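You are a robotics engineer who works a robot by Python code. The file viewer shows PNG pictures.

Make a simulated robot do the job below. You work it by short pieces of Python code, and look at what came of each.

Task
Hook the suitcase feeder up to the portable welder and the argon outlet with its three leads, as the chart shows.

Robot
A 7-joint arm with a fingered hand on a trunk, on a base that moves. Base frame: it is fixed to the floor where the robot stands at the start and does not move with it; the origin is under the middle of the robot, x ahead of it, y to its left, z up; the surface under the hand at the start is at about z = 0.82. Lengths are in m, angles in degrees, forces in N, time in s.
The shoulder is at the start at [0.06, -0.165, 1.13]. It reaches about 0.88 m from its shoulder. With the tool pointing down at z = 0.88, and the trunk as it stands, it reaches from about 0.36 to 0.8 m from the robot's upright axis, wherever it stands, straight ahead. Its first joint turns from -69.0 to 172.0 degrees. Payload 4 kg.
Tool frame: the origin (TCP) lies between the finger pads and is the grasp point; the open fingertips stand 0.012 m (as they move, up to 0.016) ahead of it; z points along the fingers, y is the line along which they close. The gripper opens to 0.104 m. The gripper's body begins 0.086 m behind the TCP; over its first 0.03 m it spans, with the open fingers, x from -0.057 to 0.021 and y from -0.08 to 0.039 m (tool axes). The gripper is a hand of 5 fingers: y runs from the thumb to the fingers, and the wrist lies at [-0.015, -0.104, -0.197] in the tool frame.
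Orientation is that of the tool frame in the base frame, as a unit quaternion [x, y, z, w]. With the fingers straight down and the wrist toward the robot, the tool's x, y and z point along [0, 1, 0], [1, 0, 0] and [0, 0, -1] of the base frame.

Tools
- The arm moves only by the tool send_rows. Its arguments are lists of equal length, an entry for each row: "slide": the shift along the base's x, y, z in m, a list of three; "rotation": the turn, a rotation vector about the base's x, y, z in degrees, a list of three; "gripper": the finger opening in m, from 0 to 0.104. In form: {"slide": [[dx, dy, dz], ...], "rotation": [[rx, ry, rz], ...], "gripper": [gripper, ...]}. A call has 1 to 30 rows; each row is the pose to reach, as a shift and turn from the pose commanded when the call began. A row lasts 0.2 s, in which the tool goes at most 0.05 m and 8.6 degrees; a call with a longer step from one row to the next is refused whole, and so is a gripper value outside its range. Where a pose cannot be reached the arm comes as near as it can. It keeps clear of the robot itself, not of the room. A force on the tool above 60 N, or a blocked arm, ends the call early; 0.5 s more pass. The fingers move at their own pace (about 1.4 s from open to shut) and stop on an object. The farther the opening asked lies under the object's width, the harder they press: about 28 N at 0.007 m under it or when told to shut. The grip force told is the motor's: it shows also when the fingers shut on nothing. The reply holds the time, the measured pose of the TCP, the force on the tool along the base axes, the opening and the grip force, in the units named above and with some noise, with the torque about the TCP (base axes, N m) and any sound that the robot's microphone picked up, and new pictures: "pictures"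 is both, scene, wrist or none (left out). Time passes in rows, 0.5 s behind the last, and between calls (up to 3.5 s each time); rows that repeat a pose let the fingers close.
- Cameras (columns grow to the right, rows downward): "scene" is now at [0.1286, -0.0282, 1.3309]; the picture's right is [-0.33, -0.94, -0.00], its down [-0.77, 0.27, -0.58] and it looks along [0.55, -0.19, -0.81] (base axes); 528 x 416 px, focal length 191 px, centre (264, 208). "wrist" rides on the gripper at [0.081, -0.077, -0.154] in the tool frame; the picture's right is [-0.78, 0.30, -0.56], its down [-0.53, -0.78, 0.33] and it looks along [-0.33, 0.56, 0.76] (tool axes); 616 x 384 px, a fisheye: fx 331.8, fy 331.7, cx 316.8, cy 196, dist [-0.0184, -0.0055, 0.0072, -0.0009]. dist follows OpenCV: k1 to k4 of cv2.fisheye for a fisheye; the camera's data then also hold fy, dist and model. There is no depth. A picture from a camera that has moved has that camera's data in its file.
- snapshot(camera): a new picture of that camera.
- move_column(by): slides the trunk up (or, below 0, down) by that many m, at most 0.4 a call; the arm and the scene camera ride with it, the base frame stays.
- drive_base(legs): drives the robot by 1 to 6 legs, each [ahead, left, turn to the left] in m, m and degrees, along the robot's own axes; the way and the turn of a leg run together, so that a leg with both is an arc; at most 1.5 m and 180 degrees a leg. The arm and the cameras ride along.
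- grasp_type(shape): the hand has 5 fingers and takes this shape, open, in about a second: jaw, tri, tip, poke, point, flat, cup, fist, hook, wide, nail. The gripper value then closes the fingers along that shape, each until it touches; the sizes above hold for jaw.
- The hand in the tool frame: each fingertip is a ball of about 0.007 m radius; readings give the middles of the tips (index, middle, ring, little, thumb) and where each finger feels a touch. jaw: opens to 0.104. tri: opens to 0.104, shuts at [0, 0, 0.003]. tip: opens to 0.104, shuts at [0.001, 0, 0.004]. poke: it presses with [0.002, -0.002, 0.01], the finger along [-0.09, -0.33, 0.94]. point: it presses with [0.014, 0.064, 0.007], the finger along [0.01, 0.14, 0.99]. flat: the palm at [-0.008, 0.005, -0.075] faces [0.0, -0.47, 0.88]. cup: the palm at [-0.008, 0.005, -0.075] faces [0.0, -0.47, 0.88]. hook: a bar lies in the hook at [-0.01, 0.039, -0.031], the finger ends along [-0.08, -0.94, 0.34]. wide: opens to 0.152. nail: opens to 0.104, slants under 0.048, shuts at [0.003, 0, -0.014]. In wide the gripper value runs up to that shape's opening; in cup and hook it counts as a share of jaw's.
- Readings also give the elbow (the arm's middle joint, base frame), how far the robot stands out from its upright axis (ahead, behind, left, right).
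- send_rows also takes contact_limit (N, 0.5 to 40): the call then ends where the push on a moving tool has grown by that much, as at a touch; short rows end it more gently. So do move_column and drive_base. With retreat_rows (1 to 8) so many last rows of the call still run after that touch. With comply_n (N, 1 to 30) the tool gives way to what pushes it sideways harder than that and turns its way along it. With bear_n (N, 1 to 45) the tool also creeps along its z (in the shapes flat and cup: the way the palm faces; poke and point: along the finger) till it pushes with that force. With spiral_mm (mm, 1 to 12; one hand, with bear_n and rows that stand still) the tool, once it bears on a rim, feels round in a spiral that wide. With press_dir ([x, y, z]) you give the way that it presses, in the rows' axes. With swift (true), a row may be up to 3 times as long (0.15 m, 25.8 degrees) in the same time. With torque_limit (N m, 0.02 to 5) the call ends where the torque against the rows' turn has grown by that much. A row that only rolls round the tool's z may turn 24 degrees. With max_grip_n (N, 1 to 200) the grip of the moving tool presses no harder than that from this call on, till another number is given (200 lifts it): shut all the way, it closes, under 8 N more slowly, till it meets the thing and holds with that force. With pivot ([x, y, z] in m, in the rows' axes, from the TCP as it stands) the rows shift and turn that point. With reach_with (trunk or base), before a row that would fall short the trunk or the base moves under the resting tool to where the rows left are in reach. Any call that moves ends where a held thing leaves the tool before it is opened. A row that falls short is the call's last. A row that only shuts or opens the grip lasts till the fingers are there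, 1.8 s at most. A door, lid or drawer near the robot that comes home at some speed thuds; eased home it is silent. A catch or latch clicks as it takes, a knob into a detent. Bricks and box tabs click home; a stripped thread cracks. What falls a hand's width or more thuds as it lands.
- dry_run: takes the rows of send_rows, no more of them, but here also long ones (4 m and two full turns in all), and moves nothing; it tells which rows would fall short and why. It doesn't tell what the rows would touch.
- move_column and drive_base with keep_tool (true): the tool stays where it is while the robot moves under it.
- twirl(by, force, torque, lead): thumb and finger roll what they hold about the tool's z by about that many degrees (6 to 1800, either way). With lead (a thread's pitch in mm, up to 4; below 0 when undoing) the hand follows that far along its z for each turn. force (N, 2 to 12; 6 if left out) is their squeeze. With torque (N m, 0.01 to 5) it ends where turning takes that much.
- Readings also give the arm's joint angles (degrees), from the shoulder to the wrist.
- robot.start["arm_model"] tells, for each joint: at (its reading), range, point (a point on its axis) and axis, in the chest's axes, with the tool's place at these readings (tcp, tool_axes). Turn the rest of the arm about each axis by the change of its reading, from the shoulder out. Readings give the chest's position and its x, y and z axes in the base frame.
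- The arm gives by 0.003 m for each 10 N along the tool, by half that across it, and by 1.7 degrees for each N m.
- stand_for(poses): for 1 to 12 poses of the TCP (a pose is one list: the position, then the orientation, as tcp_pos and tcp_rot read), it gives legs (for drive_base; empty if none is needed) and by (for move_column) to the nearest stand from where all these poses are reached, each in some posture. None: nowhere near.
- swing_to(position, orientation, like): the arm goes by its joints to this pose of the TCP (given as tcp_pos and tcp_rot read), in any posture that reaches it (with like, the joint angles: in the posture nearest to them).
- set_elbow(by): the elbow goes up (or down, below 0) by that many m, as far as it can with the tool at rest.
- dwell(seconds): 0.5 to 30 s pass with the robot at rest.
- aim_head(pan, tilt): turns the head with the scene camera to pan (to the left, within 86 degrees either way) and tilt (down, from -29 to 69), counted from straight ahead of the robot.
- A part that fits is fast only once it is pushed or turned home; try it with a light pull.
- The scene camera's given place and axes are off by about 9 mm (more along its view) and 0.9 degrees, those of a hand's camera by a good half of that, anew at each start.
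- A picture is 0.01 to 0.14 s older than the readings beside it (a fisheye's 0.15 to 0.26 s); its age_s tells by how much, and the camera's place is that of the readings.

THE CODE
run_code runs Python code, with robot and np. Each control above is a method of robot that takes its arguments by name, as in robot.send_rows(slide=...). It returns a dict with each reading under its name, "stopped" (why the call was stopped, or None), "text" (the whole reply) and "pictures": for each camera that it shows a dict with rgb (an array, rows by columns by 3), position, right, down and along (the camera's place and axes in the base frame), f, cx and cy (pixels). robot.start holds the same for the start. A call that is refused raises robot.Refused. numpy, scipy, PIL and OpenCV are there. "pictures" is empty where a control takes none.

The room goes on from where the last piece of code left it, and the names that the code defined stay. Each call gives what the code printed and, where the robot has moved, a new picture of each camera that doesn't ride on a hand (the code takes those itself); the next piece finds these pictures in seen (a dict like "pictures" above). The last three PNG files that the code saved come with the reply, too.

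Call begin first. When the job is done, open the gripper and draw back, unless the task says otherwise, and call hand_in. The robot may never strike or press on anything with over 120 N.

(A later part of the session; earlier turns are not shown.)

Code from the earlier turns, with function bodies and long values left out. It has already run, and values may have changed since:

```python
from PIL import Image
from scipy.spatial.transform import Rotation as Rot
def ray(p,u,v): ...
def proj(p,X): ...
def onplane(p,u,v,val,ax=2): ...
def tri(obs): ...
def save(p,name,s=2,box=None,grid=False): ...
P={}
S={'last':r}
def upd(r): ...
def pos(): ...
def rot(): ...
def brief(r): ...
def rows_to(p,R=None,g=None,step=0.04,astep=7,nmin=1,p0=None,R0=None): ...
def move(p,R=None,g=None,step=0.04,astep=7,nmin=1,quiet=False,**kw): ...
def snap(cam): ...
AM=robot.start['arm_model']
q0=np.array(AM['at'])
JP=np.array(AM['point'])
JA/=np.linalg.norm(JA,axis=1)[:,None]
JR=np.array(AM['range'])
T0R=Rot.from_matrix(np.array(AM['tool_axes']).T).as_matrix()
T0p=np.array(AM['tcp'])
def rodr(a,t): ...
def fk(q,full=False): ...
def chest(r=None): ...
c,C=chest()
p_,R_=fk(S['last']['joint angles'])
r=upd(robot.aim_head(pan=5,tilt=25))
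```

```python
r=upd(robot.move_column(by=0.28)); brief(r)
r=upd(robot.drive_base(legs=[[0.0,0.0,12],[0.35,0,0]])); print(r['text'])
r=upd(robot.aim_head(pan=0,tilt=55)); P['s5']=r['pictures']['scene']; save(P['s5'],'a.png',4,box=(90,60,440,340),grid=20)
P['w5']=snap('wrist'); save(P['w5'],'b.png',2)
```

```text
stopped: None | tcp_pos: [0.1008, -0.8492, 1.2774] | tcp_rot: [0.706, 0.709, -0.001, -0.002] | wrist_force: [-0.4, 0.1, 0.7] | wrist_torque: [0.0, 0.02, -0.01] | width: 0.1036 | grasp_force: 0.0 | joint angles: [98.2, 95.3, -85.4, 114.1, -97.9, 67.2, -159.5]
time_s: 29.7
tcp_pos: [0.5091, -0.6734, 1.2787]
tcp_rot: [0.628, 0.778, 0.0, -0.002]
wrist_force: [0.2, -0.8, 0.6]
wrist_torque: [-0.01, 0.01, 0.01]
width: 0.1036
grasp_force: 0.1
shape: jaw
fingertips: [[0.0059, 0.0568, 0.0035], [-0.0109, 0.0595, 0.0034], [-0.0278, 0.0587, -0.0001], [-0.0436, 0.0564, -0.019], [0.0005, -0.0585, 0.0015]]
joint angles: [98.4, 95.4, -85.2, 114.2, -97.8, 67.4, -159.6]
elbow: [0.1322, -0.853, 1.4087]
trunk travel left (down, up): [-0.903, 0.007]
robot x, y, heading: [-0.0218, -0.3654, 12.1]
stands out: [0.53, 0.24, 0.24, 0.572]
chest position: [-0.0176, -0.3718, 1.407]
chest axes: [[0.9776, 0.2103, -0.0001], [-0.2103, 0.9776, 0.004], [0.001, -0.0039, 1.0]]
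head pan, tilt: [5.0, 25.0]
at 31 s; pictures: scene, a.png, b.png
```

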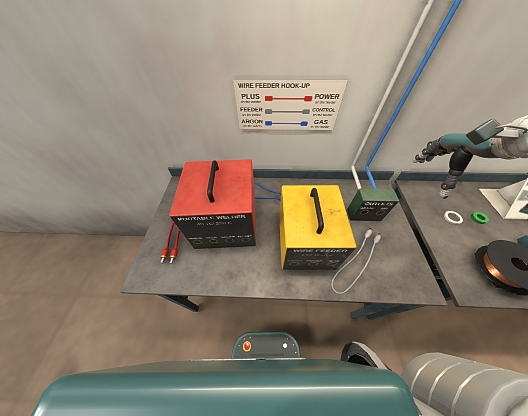

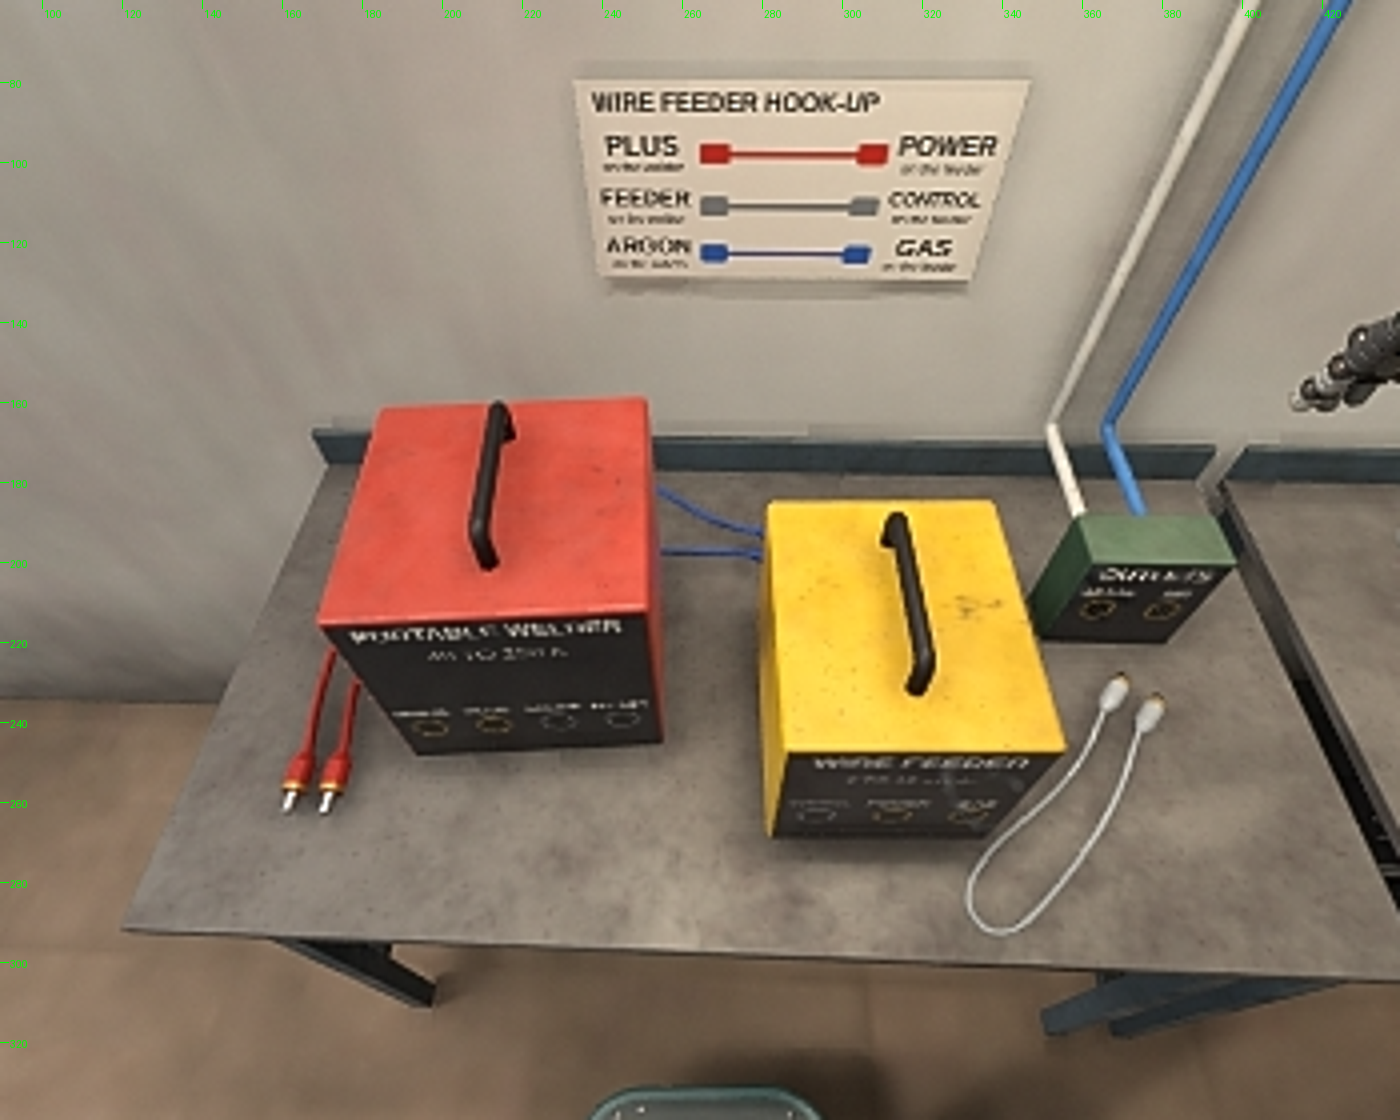

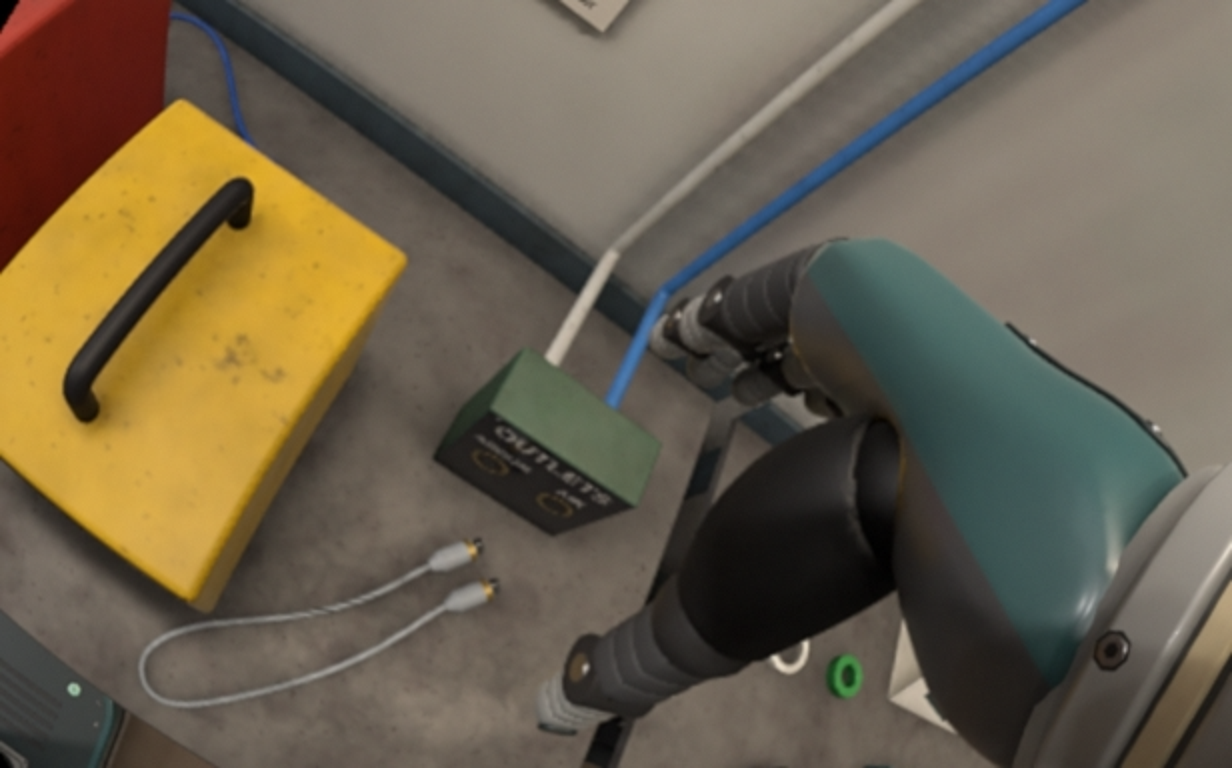

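```python
for uv in [(120,291),(172,175),(445,304),(393,180),(193,247),(255,244),(282,268),(335,268),(349,219),(380,220)]:
    print(uv,onplane(P['s5'],*uv,0.82))
r=move([0.68,-0.50,1.28]); P['w6']=snap('wrist'); save(P['w6'],'a.png',2)
r=move([0.66,-0.30,1.28]); P['w7']=snap('wrist'); save(P['w7'],'b.png',2)
```

```text
(120, 291) [0.1485 0.2357 0.82  ]
(172, 175) [0.7628 0.3377 0.82  ]
(445, 304) [ 0.3624 -0.9742  0.82  ]
(393, 180) [ 0.9828 -0.8896  0.82  ]
(193, 247) [0.3771 0.0354 0.82  ]
(255, 244) [ 0.4481 -0.2284  0.82  ]
(282, 268) [ 0.3678 -0.3625  0.82  ]
(335, 268) [ 0.4135 -0.5756  0.82  ]
(349, 219) [ 0.6691 -0.6407  0.82  ]
(380, 220) [ 0.6942 -0.7857  0.82  ]
stopped: None | tcp_pos: [0.6783, -0.501, 1.2795] | tcp_rot: [0.627, 0.779, -0.001, -0.003] | wrist_force: [-0.3, 0.3, 0.0] | wrist_torque: [0.02, -0.01, -0.01] | width: 0.1036 | grasp_force: 0.0 | joint angles: [94.8, 56.2, -85.4, 87.2, -107.6, 67.3, -146.1]
   > joints allow a turn about the tool's z of: [130.0, -10.0]
stopped: None | tcp_pos: [0.6619, -0.2983, 1.2815] | tcp_rot: [0.628, 0.778, -0.001, -0.002] | wrist_force: [0.3, 0.0, 1.0] | wrist_torque: [0.03, -0.01, -0.02] | width: 0.1036 | grasp_force: 0.0 | joint angles: [96.3, 31.5, -87.9, 82.9, -114.9, 73.3, -125.3]
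   > joints allow a turn about the tool's z of: [100.0, -30.0]
at 35 s; pictures: scene, a.png, b.png
```

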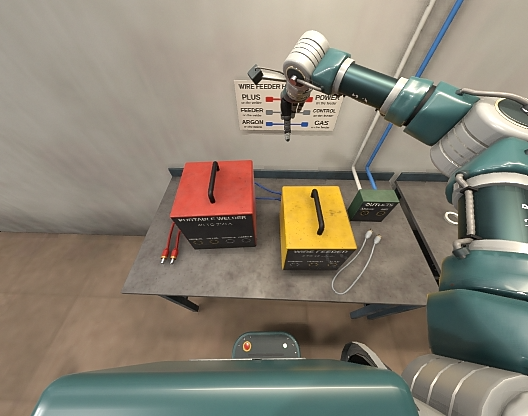

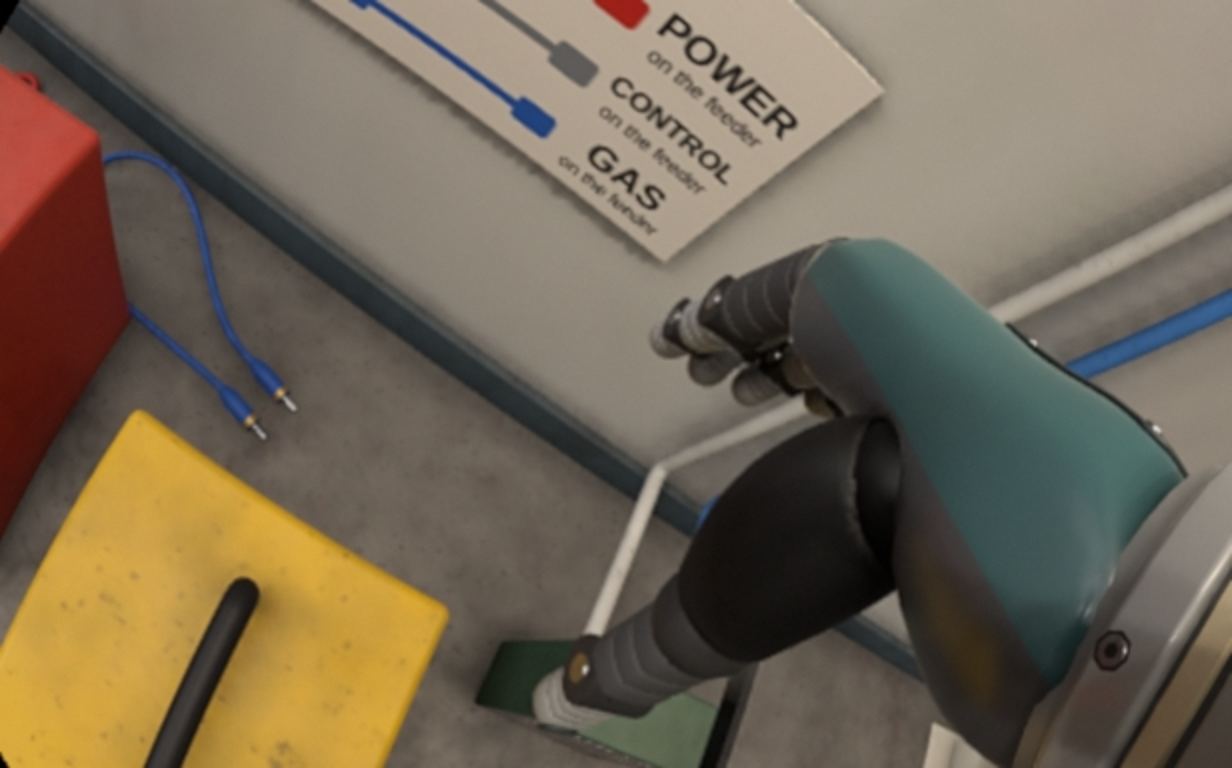

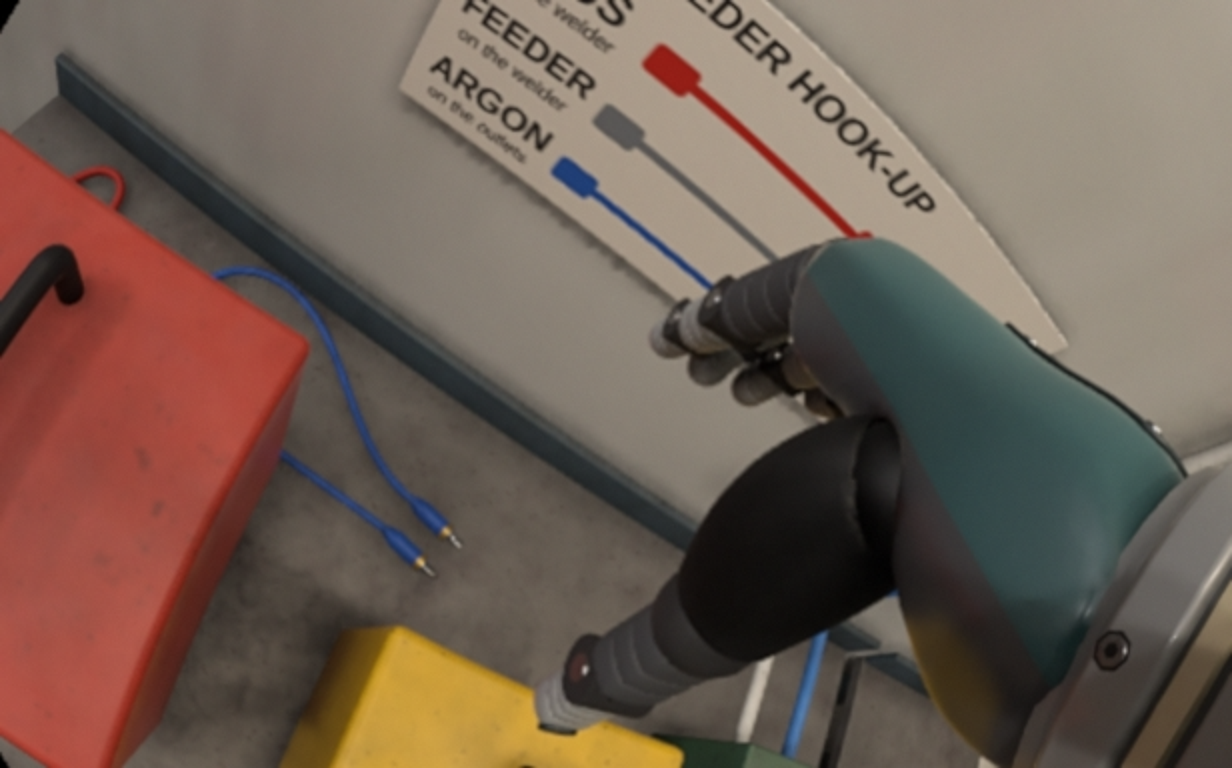

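```python
for k,uvs in [('w6',[(118,203),(132,218),(134,189),(147,204),(70,80)]),('w7',[(202,273),(217,287),(215,258),(230,273),(122,135)])]:
    for uv in uvs: print(k,uv,onplane(P[k],*uv,0.827))
print(tri([(P['w6'],132,218),(P['w7'],217,287)]),tri([(P['w6'],147,204),(P['w7'],230,273)]))
def grip(g,**kw):
    S['g']=g
    return upd(robot.send_rows(slide=[[0,0,0]]*2,rotation=[[0,0,0]]*2,gripper=[g]*2,**kw))
ims=[]
for sh in ['tri','tip','nail','jaw']:
    r=upd(robot.grasp_type(shape=sh)); print(sh,r['width'],r['fingertips'])
    for g in [0.045,0.02]:
        r=grip(g); print('  ',g,r['width'],r['fingertips'])
    ims.append(snap('wrist')['rgb'])
Image.fromarray(np.vstack([np.hstack(ims[:2]),np.hstack(ims[2:])])).save('a.png')
```

```text
w6 (118, 203) [ 0.7348 -0.3035  0.827 ]
w6 (132, 218) [ 0.7343 -0.3426  0.827 ]
w6 (134, 189) [ 0.777  -0.3057  0.827 ]
w6 (147, 204) [ 0.7748 -0.3443  0.827 ]
w6 (70, 80) [ 0.8278 -0.0164  0.827 ]
w7 (202, 273) [ 0.7308 -0.306   0.827 ]
w7 (217, 287) [ 0.729  -0.3446  0.827 ]
w7 (215, 258) [ 0.7709 -0.3076  0.827 ]
w7 (230, 273) [ 0.768  -0.3485  0.827 ]
w7 (122, 135) [ 0.8172 -0.002   0.827 ]
(array([ 0.7304, -0.3437,  0.8321]), [0.0026, 0.0026]) (array([ 0.7678, -0.3464,  0.8382]), [0.0034, 0.0034])
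tri 0.102 [[0.0083, 0.0579, 0.0027], [-0.0094, 0.0594, 0.0044], [-0.0252, -0.0067, -0.0526], [-0.0362, -0.0093, -0.0568], [0.0005, -0.0585, 0.0015]]
   0.045 0.0447 [[0.009, 0.0295, 0.0051], [-0.0091, 0.0292, 0.004], [-0.0256, -0.0063, -0.0552], [-0.0364, -0.0079, -0.0606], [0.0002, -0.0299, 0.0027]]
   0.02 0.0174 [[0.0088, 0.0159, 0.0047], [-0.0092, 0.0174, 0.0043], [-0.0256, -0.0063, -0.0552], [-0.0366, -0.0086, -0.0624], [-0.0004, -0.0159, 0.0036]]
tip 0.1035 [[-0.0005, 0.0579, 0.0027], [-0.0091, -0.0033, -0.0446], [-0.0256, -0.0063, -0.0552], [-0.0366, -0.0086, -0.0624], [-0.0001, -0.0586, 0.0014]]
   0.045 0.0452 [[0.0008, 0.0292, 0.0038], [-0.0093, -0.003, -0.0482], [-0.0256, -0.0063, -0.0552], [-0.0366, -0.0081, -0.062], [-0.0001, -0.0308, 0.0039]]
   0.02 0.0203 [[-0.0002, 0.0167, 0.0037], [-0.0088, -0.002, -0.0467], [-0.0249, -0.0067, -0.0562], [-0.0366, -0.0081, -0.062], [-0.0004, -0.0168, 0.0031]]
nail 0.0991 [[0.0001, 0.0582, 0.0023], [-0.0088, -0.0034, -0.0475], [-0.0249, -0.0067, -0.0562], [-0.0366, -0.0081, -0.062], [-0.0001, -0.0575, 0.002]]
   0.045 0.0448 [[0.0007, 0.0305, -0.0138], [-0.0088, -0.0034, -0.0475], [-0.0249, -0.0067, -0.0562], [-0.0372, -0.0088, -0.0628], [0.0006, -0.0298, -0.0154]]
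   0.02 0.02 [[0.0032, 0.0168, -0.014], [-0.0088, -0.0034, -0.0475], [-0.0252, -0.0074, -0.0542], [-0.0366, -0.0079, -0.0621], [0.0028, -0.0161, -0.0147]]
jaw 0.0938 [[0.0053, 0.0565, 0.0031], [-0.0105, 0.0546, 0.0045], [-0.0275, 0.0505, 0.0023], [-0.0431, 0.047, -0.0141], [0.0012, -0.0567, 0.002]]
   0.045 0.0454 [[0.0057, 0.03, 0.0033], [-0.0107, 0.0305, 0.0044], [-0.027, 0.0315, 0.0001], [-0.0414, 0.0326, -0.0124], [0.0002, -0.0299, 0.0031]]
   0.02 0.0195 [[0.0062, 0.0162, 0.0036], [-0.0114, 0.0171, 0.004], [-0.0268, 0.0176, -0.0002], [-0.0418, 0.0197, -0.0121], [0.0002, -0.0149, 0.0028]]
at 53 s; pictures: scene, a.png
```

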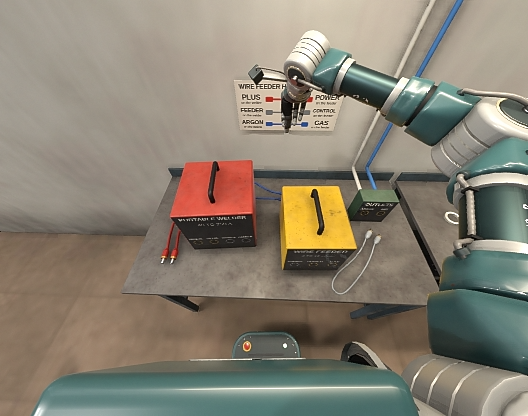

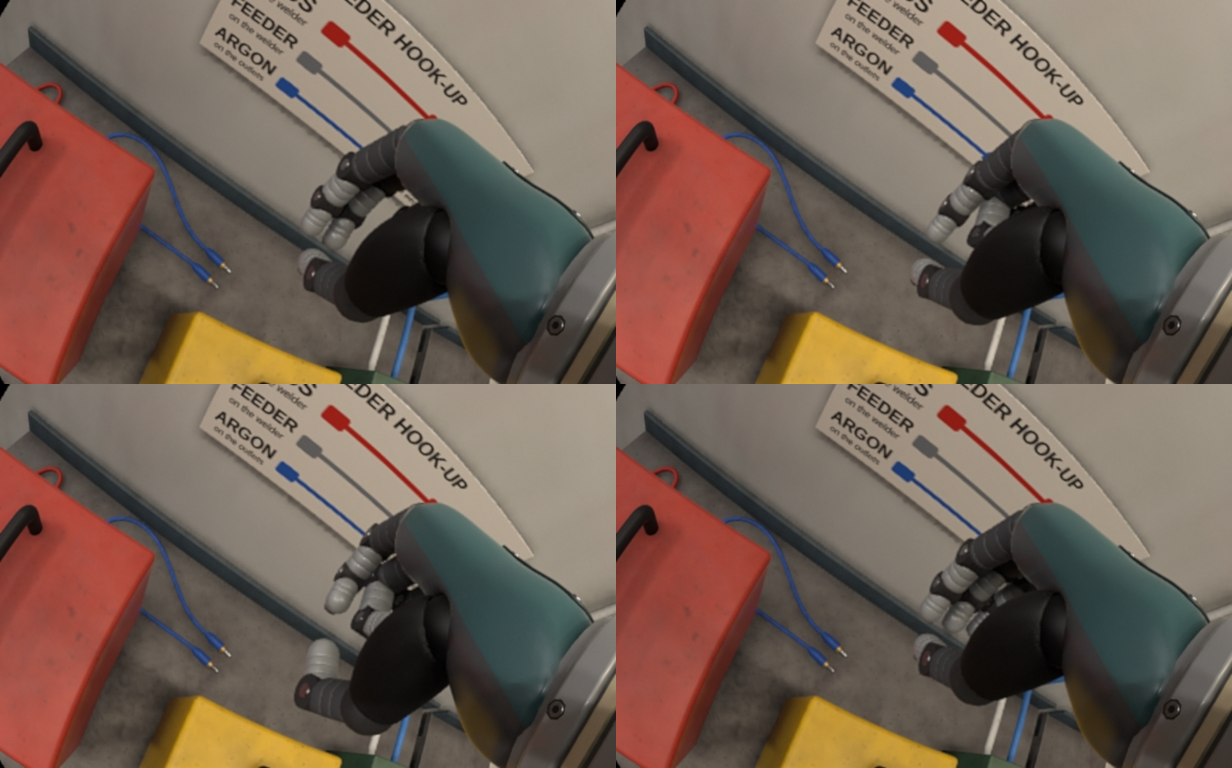

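```python
def s5(x,y): return (P['s5'],90+x/4,60+y/4)
def s4(x,y): return (P['s4'],110+x/5,90+y/5)
def s0(x,y): return (P['s0'],x/3,y/3)
pts={'W_tfl':[s5(320,620),s4(202,612),s0(543,567)],'W_tfr':[s5(650,607),s4(584,581),s0(897,415)],
'W_tbl':[s5(381,409),s4(305,495),s0(429,372)],'W_tbr':[s5(646,398),s4(586,480),s0(720,281)],
'W_bfl':[s5(413,753),s4(282,890),s0(640,755)],'W_bfr':[s5(663,741),s4(611,852),s0(866,626)],
'F_tfl':[s5(785,750),s4(741,695),s0(1090,492)],'F_tfr':[s5(1066,750),s4(1048,672)],'F_tbl':[s5(768,502),s4(716,552),s0(882,343)],'F_tbr':[s5(993,501),s4(947,540)],
'F_bfl':[s5(772,837),s4(750,928),s0(1014,646)],'F_bfr':[s5(984,838),s4(1021,903)],
'O_tfl':[s5(1096,566),s4(1062,601)],'O_tfr':[s5(1238,564),s4(1211,595)],'O_bfl':[s5(1040,640),s4(1049,731)],'O_bfr':[s5(1166,641),s4(1186,728)],'O_tbl':[s5(1080,516),s4(1043,573)],'O_tbr':[s5(1212,515),s4(1186,569)],
'MINUS':[s5(431,726),s4(312,822),s0(662,702)],'PLUS':[s5(493,723),s4(394,812),s0(728,664)],'REMOTE':[s5(559,722),s4(476,804),s0(788,631)],'FEEDER':[s5(622,719),s4(557,795),s0(843,600)],
'CONTROL':[s5(816,812),s4(798,853),s0(1063,591)],'POWER':[s5(892,813),s4(891,846)],'GAS':[s5(969,814),s4(982,838)],'ARGON':[s5(1097,608),s4(1093,674)],'AIR':[s5(1163,609),s4(1162,670)],
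'hW1':[s5(484,527),s4(400,517),s0(690,380)],'hF1':[s5(924,658),s4(879,590)]}
G={}
for k,o in pts.items():
    G[k],e=tri(o); print(k,G[k],e)
```

```text
W_tfl [0.3844 0.0361 1.0728] [0.0025, 0.0028, 0.0047]
W_tfr [ 0.456  -0.2284  1.0713] [0.0031, 0.001, 0.0028]
W_tbl [0.6384 0.1031 1.0691] [0.0028, 0.0038, 0.0028]
W_tbr [ 0.7119 -0.1601  1.0683] [0.0021, 0.0017, 0.0033]
W_bfl [0.3791 0.0356 0.8109] [0.0041, 0.0032, 0.0031]
W_bfr [ 0.4505 -0.2305  0.8086] [0.0026, 0.0025, 0.0021]
F_tfl [ 0.3721 -0.3605  1.0268] [0.0033, 0.0005, 0.0033]
F_tfr [ 0.4126 -0.5794  1.0331] [0.0008, 0.0008]
F_tbl [ 0.6359 -0.3044  1.0225] [0.002, 0.0015, 0.0016]
F_tbr [ 0.6782 -0.5271  1.0264] [0.0001, 0.0001]
F_bfl [ 0.3676 -0.3659  0.815 ] [0.0028, 0.0008, 0.0024]
F_bfr [ 0.408  -0.5804  0.8204] [0.0008, 0.0008]
O_tfl [ 0.6574 -0.6425  0.9758] [0.0029, 0.0029]
O_tfr [ 0.6988 -0.7942  0.9677] [0.0002, 0.0002]
O_bfl [ 0.6639 -0.6457  0.8209] [0.0008, 0.0008]
O_bfr [ 0.7033 -0.7992  0.8077] [0.0003, 0.0003]
O_tbl [ 0.7264 -0.6341  0.974 ] [0.001, 0.001]
O_tbr [ 0.7711 -0.7876  0.9624] [0.0042, 0.0042]
MINUS [ 0.3893 -0.0005  0.8766] [0.0042, 0.0023, 0.0037]
PLUS [ 0.4042 -0.0648  0.8808] [0.004, 0.0018, 0.0042]
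REMOTE [ 0.4206 -0.1294  0.8801] [0.0047, 0.0007, 0.0049]
FEEDER [ 0.4377 -0.193   0.8803] [0.0049, 0.0011, 0.0049]
CONTROL [ 0.3769 -0.4022  0.8846] [0.0018, 0.0005, 0.0014]
POWER [ 0.3882 -0.4734  0.8877] [0.0004, 0.0004]
GAS [ 0.4019 -0.5442  0.8894] [0.0008, 0.0008]
ARGON [ 0.6759 -0.6853  0.8846] [0.0, 0.0]
AIR [ 0.6897 -0.7577  0.885 ] [0.0002, 0.0002]
hW1 [ 0.476  -0.081   1.1152] [0.0026, 0.0025, 0.0043]
hF1 [ 0.4466 -0.4563  1.0775] [0.0001, 0.0001]
at 53 s; pictures: none, as the robot has not moved
```

```python
print(onplane(*s5(1114,692),0.829),onplane(*s5(1150,713),0.829),onplane(*s5(298,772),0.83),onplane(*s5(335,772),0.83))
r=upd(robot.grasp_type(shape='tri')); r=grip(0.04)
def Rtool(yaw,tilt=0,roll=0):
    # yaw: heading of tool x (deg); tilt: tool z leans toward tool +x's heading; roll: about that heading
    base=Rot.from_matrix(np.array([[1,0,0],[0,-1,0],[0,0,-1.]]).T)
    return Rot.from_euler('z',yaw,degrees=True)*Rot.from_euler('x',roll,degrees=True)*Rot.from_euler('y',-tilt,degrees=True)*base
print(Rtool(102).as_quat(), Rtool(0,30).as_matrix())
r=move([0.56,-0.76,1.25])
r=move([0.54,-0.80,1.10])
r=upd(robot.aim_head(pan=-35,tilt=45)); P['s6']=r['pictures']['scene']; save(P['s6'],'b.png',4,box=(140,60,440,320),grid=20)
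P['w8']=snap('wrist'); save(P['w8'],'a.png',2)
print(S['last']['elbow'])
```

```text
[ 0.6043 -0.7209  0.829 ] [ 0.5854 -0.7576  0.829 ] [0.3227 0.1383 0.83  ] [0.331  0.0996 0.83  ]
[0.6293 0.7771 0.     0.    ] [[ 0.866  0.     0.5  ]
 [ 0.    -1.     0.   ]
 [ 0.5    0.    -0.866]]
stopped: None | tcp_pos: [0.5681, -0.7306, 1.2536] | tcp_rot: [0.631, 0.776, 0.0, -0.001] | wrist_force: [0.1, -0.6, -0.5] | wrist_torque: [0.01, -0.02, 0.01] | width: 0.04 | grasp_force: 0.1 | joint angles: [88.6, 91.1, -81.6, 97.7, -94.0, 60.3, -171.8]
   > out of reach, approached as far as the arm can: row 12 (row 12: joint 7 at its end (1 is at the shoulder); short by 0.032 m and 0.0 degrees)
   > joints allow a turn about the tool's z of: [90.0, 0.0]
stopped: None | tcp_pos: [0.5628, -0.7384, 1.2335] | tcp_rot: [0.635, 0.773, -0.002, 0.002] | wrist_force: [-0.3, -0.9, 0.8] | wrist_torque: [-0.01, 0.01, -0.03] | width: 0.04 | grasp_force: 0.1 | joint angles: [28.5, 95.2, -29.7, 98.3, -91.2, 51.6, -171.5]
   > out of reach, approached as far as the arm can: row 1 (row 1: joint 7 at its end (1 is at the shoulder); short by 0.012 m and 1.0 degrees)
   > joints allow a turn about the tool's z of: [80.0, 0.0]
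[0.1516, -0.8457, 1.4436]
at 62 s; pictures: scene, b.png, a.png
```

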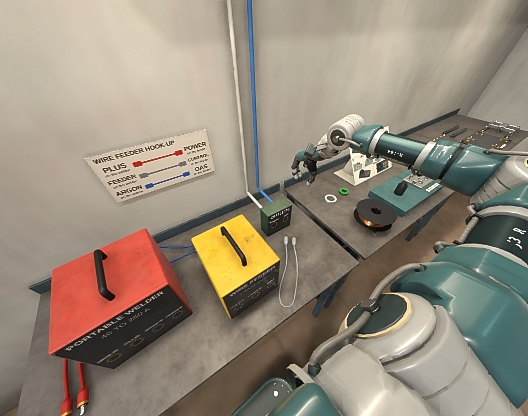

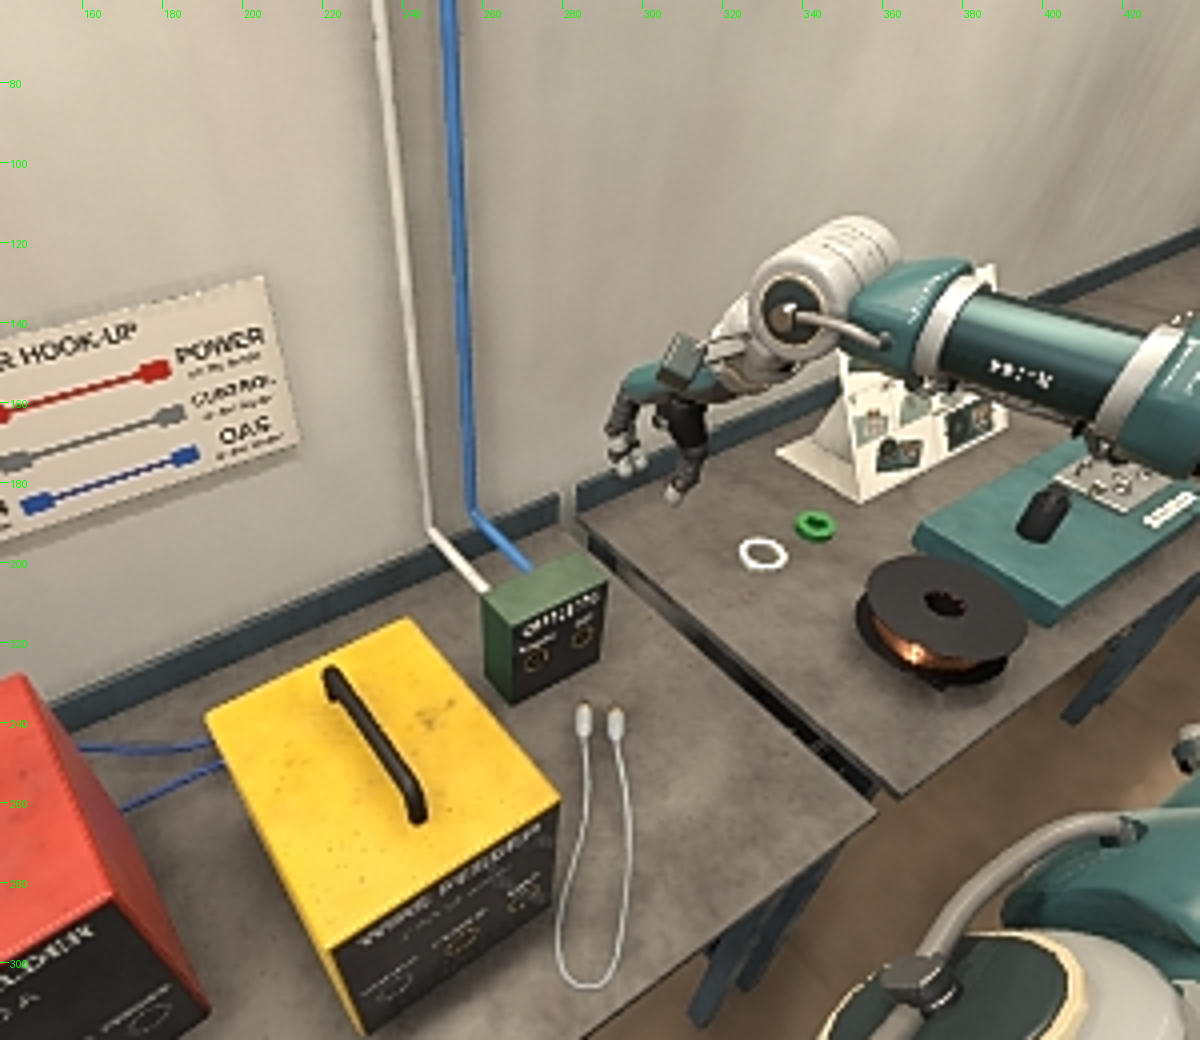

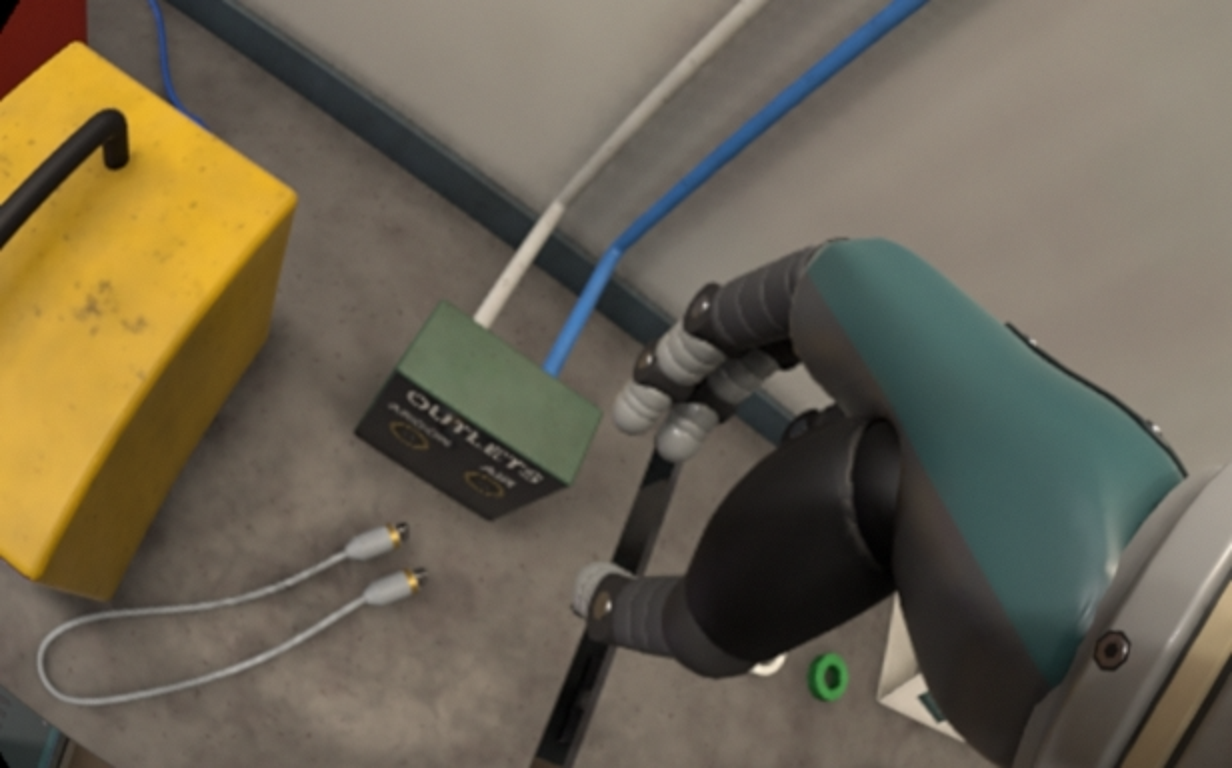

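```python
LO=JR[:,0]+2; HI=JR[:,1]-2
def rv_of(M): return Rot.from_matrix(M).as_rotvec()
def ik(p,Rm,q,it=60,center=0.0):
    q=np.array(q,float)
    for k in range(it):
        pp,RR,pts,axs=fk(q,True)
        e=np.r_[p-pp,0.3*rv_of(Rm@RR.T)]
        n=np.linalg.norm(e)
        if n<2e-4 and (center==0 or k>it*0.6): break
        J=np.vstack([np.cross(axs,pp-pts).T,0.3*axs.T])
        free=np.ones(7)
        for _ in range(3):
            Jf=J*free
            Ji=Jf.T@np.linalg.inv(Jf@Jf.T+1e-4*np.eye(6))
            dq=Ji@e
            if center and k<it*0.6:
                s=(q-(LO+HI)/2)/((HI-LO)/2); gq=-center*s**5*free
                dq=dq+(np.eye(7)-Ji@Jf)@gq
            dq=np.degrees(dq); m=np.abs(dq).max()
            if m>20: dq*=20/m
            bad=((q+dq>HI)&(q>=HI-1e-6))|((q+dq<LO)&(q<=LO+1e-6))
            if not (bad&(free>0)).any(): break
            free[bad]=0
        q=np.clip(q+dq,LO,HI)
    pp,RR=fk(q); return q,np.linalg.norm(np.r_[p-pp,0.3*rv_of(Rm@RR.T)])
def box(fl,ang,w,d,z0,z1):
    a=np.radians(ang);u=np.array([np.cos(a),np.sin(a),0]);v=np.array([-np.sin(a),np.cos(a),0])
    c=np.array([fl[0],fl[1],(z0+z1)/2])+u*d/2-v*w/2
    return (c,np.array([u,v,[0,0,1]]),np.array([d/2,w/2,(z1-z0)/2]))
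BOX={'welder':box((0.382,0.036),15,0.275,0.265,0.82,1.072),'feeder':box((0.370,-0.362),11.5,0.222,0.272,0.82,1.03),
'outlet':box((0.662,-0.643),11,0.155,0.072,0.82,0.973),'table':box((0.146,0.236),10.2,3.0,0.65,0.77,0.82),
'wall':box((0.66,0.95),10.2,4,0.3,0,2.5),
'hW':box((0.463,-0.071),15,0.022,0.17,1.07,1.125),'hF':box((0.435,-0.447),11.5,0.022,0.18,1.03,1.088),
'pipes':box((0.735,-0.655),11,0.10,0.2,0.92,0.96),'pipes2':box((0.91,-0.62),11,0.10,0.05,0.92,2.5),
'spool':box((0.45,-1.08),10,0.6,0.5,0.82,0.95)}
def sd(X,b):
    c,A,h=b; q=np.abs((X-c)@A.T)-h
    return np.linalg.norm(np.maximum(q,0),axis=-1)+np.minimum(q.max(-1),0)
# hand spheres in the tool frame (x,y,z,r)
HS=np.array([[0.009,0.02,0.004,0.008],[-0.009,0.02,0.004,0.008],[0,-0.02,0.003,0.009],[0.010,0.035,-0.02,0.009],[-0.009,0.035,-0.02,0.009],[0.011,0.045,-0.045,0.011],[-0.009,0.045,-0.045,0.011],
[0.008,0.02,-0.085,0.016],[-0.02,0.02,-0.085,0.016],[-0.043,0.015,-0.085,0.016],[-0.028,0.022,-0.04,0.01],[-0.045,0.02,-0.048,0.01],[-0.04,-0.005,-0.055,0.01],
[0.002,-0.04,-0.025,0.012],[0.003,-0.045,-0.055,0.017],[0.0,-0.04,-0.085,0.022],[-0.035,-0.03,-0.105,0.025],[-0.005,-0.03,-0.105,0.027],[-0.017,-0.06,-0.135,0.04],[-0.015,-0.085,-0.17,0.045],[-0.015,-0.104,-0.197,0.058],
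[0.084,-0.082,-0.162,0.03],[0.045,-0.09,-0.17,0.02]])
def clear_hand(p,R,show=False):
    X=p+R.apply(HS[:,:3]); out={}
    for k,b in BOX.items():
        d=sd(X,b)-HS[:,3]; i=d.argmin(); out[k]=(round(float(d[i]),3),int(i))
    return dict(sorted(out.items(),key=lambda t:t[1][0])[:3])
def arm_pts(q,c,C):
    pp,RR,pts,axs=fk(q,True); sh,el,wr=pts[1],pts[3],pts[5]
    X=np.vstack([np.linspace(sh,el,6),np.linspace(el,wr,7)]); rad=np.r_[[0.07]*6,0.07,[0.055]*6]
    return c+X@C.T,rad
def clear_arm(q,c,C):
    X,rad=arm_pts(q,c,C); return min((round(float((sd(X,b)-rad).min()),3),k) for k,b in BOX.items())
def stand(x,y,h,z): return np.array([x,y,z]),Rot.from_euler('z',h,degrees=True).as_matrix()
def margin(q): return float(np.minimum(q-JR[:,0],JR[:,1]-q).min())
rng=np.random.default_rng(0)
def iks(p,R,cC=None,n=12,q=None):
    c,C=cC or chest(); pl=C.T@(np.array(p)-c); Rl=C.T@R.as_matrix(); out=[]
    for i in range(n):
        qs=np.array(q if q is not None else S['last']['joint angles']) if i==0 else rng.uniform(LO,HI)
        qq,e=ik(pl,Rl,qs,center=0.3)
        if e<1e-3 and not any(np.abs(qq-o).max()<15 for o in out): out.append(qq)
    return out
def show_iks(p,R,cC=None,n=12):
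    c,C=cC or chest()
    print('hand',clear_hand(np.array(p),R))
    for q in iks(p,R,(c,C),n): print('  ',np.round(q),'margin',round(margin(q)),'elbow',arm_pts(q,c,C)[0][5].round(2),clear_arm(q,c,C))
import time; t=time.time()
print(fk(S['last']['joint angles'],True)[2], chest())
for yaw,tilt in [(12,30),(192,-30),(102,0),(-30,30)]:
    print(yaw,tilt); show_iks([0.37,-0.47,0.885],Rtool(yaw,tilt),stand(-0.15,-0.42,12,1.2))
print(time.time()-t)
```

```text
[[ 0.0576 -0.0935  0.0002]
 [ 0.0575 -0.1635  0.0003]
 [ 0.053  -0.2651  0.0088]
 [ 0.0625 -0.5029  0.028 ]
 [ 0.1663 -0.5125  0.0265]
 [ 0.3828 -0.4908  0.0199]
 [ 0.4159 -0.4917 -0.0241]] (array([-0.0155, -0.3735,  1.4152]), array([[ 0.9776, -0.2105,  0.0022],
       [ 0.2105,  0.9776, -0.004 ],
       [-0.0013,  0.0043,  1.    ]]))
12 30
hand {'feeder': (0.004, 0), 'table': (0.049, 1), 'hF': (0.076, 21)}
   [  96.   30. -127.  117. -126.   98.   14.] margin 17 elbow [ 0.27 -0.66  1.22] (0.08, 'feeder')
   [  7. -13. -12. 117. 126.  98. -90.] margin 10 elbow [-0.02 -0.48  0.87] (0.08, 'feeder')
192 -30
hand {'feeder': (-0.003, 11), 'table': (0.049, 0), 'hF': (0.073, 9)}
   [ -61.  129.   24.  114. -153.   -4. -163.] margin 5 elbow [ 0.19 -0.78  1.29] (0.056, 'feeder')
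   [ 70.  69. -92. 114. -91.  30. 118.] margin 30 elbow [ 0.13 -0.84  1.15] (0.056, 'feeder')
   [  19.   52.  -24.  114. -105.   60.  111.] margin 30 elbow [ 0.08 -0.81  1.  ] (0.056, 'feeder')
   [ 18.  50. -22. 114.  74. -62. -69.] margin 30 elbow [ 0.08 -0.8   0.99] (0.056, 'feeder')
   [112. -19. 145. 114. 115.  79. -18.] margin 2 elbow [ 0.22 -0.4   1.31] (0.056, 'feeder')
102 0
hand {'feeder': (-0.035, 6), 'table': (0.053, 0), 'hF': (0.061, 7)}
   [  65.   59.  -84.  122. -144.   69. -109.] margin 20 elbow [ 0.17 -0.81  1.12] (0.081, 'feeder')
   [ 35.  51. -47. 122.  31. -80.  54.] margin 22 elbow [ 0.13 -0.79  1.03] (0.081, 'feeder')
   [-63. 138.  31. 122.  35. -46. 108.] margin 3 elbow [ 0.22 -0.73  1.3 ] (0.081, 'feeder')
   [ 49.  57. -64. 122.  34. -74.  63.] margin 22 elbow [ 0.15 -0.8   1.07] (0.081, 'feeder')
   [ 14.  17.  -9. 122.  12. -95.  17.] margin 20 elbow [ 0.05 -0.64  0.89] (0.081, 'feeder')
-30 30
hand {'feeder': (-0.009, 13), 'hF': (0.031, 21), 'table': (0.049, 1)}
   [  97.   18. -126.   94.  -91.  101.   36.] margin 14 elbow [ 0.28 -0.58  1.23] (0.006, 'feeder')
0.9883561134338379
at 62 s; pictures: none, as the robot has not moved
```

```python
def sim_path(p,R,cC=None,q=None,p0=None,R0=None,verbose=True):
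    c,C=cC or chest(); q=np.array(S['last']['joint angles'] if q is None else q,float)
    p0=pos() if p0 is None else p0; R0=rot() if R0 is None else R0
    rw=rows_to(p,R,p0=p0,R0=R0,step=0.025,astep=6); worst=(9,);wa=(9,);we=0;mg=999
    for s,rv in zip(rw['slide'],rw['rotation']):
        pp=p0+np.array(s); RR=Rot.from_rotvec(rv,degrees=True)*R0
        q,e=ik(C.T@(pp-c),C.T@RR.as_matrix(),q,it=20,center=0.1); we=max(we,e); mg=min(mg,margin(q))
        k,v=list(clear_hand(pp,RR).items())[0]; worst=min(worst,(v[0],k,v[1])); wa=min(wa,clear_arm(q,c,C))
    if verbose: print('sim hand',worst,'arm',wa,'err',round(we,4),'margin',round(mg),np.round(q))
    return worst[0],wa[0],we,q
def go(p,R=None,g=None,minh=0.004,mina=0.01,**kw):
    R=rot() if R is None else R
    h,a,e,q=sim_path(p,R)
    if h<minh or a<mina: raise Exception('too close')
    t=robot.dry_run(**rows_to(p,R,step=0.15,astep=25))['text']
    if not t.startswith('every row'): raise Exception(t)
    return move(p,R,g,**kw)
r=go([0.55,-0.72,1.25],Rtool(45,10))
r=upd(robot.move_column(by=-0.15)); brief(r)
show_iks([0.57,-0.80,0.92],Rtool(30,20))
```

```text
sim hand (0.254, 'feeder', 2) arm (0.357, 'hF') err 0.0 margin 10 [  -4.  108.   -5.  112. -115.   63.  -85.]
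stopped: None | tcp_pos: [0.5492, -0.72, 1.249] | tcp_rot: [0.921, 0.379, 0.082, -0.031] | wrist_force: [-0.1, -0.5, 0.0] | wrist_torque: [-0.03, 0.01, -0.01] | width: 0.04 | grasp_force: 0.0 | joint angles: [28.5, 89.8, -23.4, 113.2, -124.2, 80.3, -94.2]
   > joints allow a turn about the tool's z of: [40.0, -50.0]
stopped: None | tcp_pos: [0.5484, -0.7191, 1.1003] | tcp_rot: [0.921, 0.38, 0.081, -0.03] | wrist_force: [-0.4, -0.1, -0.4] | wrist_torque: [-0.03, -0.03, 0.01] | width: 0.04 | grasp_force: 0.1 | joint angles: [28.9, 89.5, -23.2, 113.0, -124.1, 80.8, -94.8]
hand {'table': (0.085, 1), 'outlet': (0.096, 0), 'feeder': (0.13, 20)}
   [  19.   86.  -44.   97. -143.   51.  -66.] margin 21 elbow [ 0.17 -0.84  1.23] (0.133, 'feeder')
   [ 59.  87. -86.  97.  37. -50. 117.] margin 47 elbow [ 0.18 -0.84  1.24] (0.132, 'feeder')
   [ 31.   4.  56.  97. -14. -76.  15.] margin 27 elbow [ 0.26 -0.52  0.98] (0.027, 'feeder')
   [ -44.  105.    3.   97. -142.   40.  -46.] margin 22 elbow [ 0.22 -0.82  1.31] (0.133, 'feeder')
   [  52.   87.  -79.   97. -143.   50.  -63.] margin 21 elbow [ 0.18 -0.84  1.24] (0.133, 'feeder')
   [ 75.  -5. 103.  97. -36. -54. -33.] margin 18 elbow [ 0.39 -0.44  1.17] (0.023, 'hF')
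   [ -0.  41.  22.  97.  17. -75.  66.] margin 40 elbow [ 0.14 -0.74  1.01] (0.123, 'feeder')
at 67 s; pictures: scene
```

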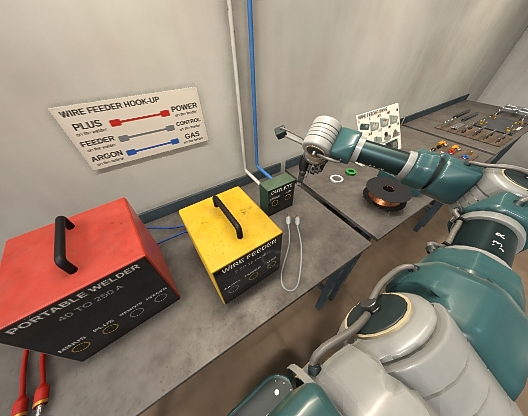

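```python
r=go([0.56,-0.78,0.90],Rtool(30,20)); robot.dwell(seconds=0.5)
P['w9']=snap('wrist'); save(P['w9'],'a.png',2.5,grid=40)
u=proj(P['w9'],[0.60,-0.74,0.83]).astype(int); print(u)
save(P['w9'],'b.png',7,box=(u[0]-90,u[1]-70,u[0]+90,u[1]+70),grid=20)
```

```text
sim hand (0.065, 'table', 1) arm (0.106, 'feeder') err 0.0 margin 16 [  13.   84.  -40.   99. -148.   54.  -62.]
stopped: None | tcp_pos: [0.5616, -0.7798, 0.8985] | tcp_rot: [0.951, 0.255, 0.169, -0.047] | wrist_force: [-0.5, -0.6, -0.2] | wrist_torque: [0.01, 0.0, -0.02] | width: 0.04 | grasp_force: 0.1 | joint angles: [13.2, 84.0, -39.9, 99.3, -147.9, 53.3, -61.3]
   > joints allow a turn about the tool's z of: [330.0, -20.0]
[220 276]
at 70 s; pictures: scene, a.png, b.png
```

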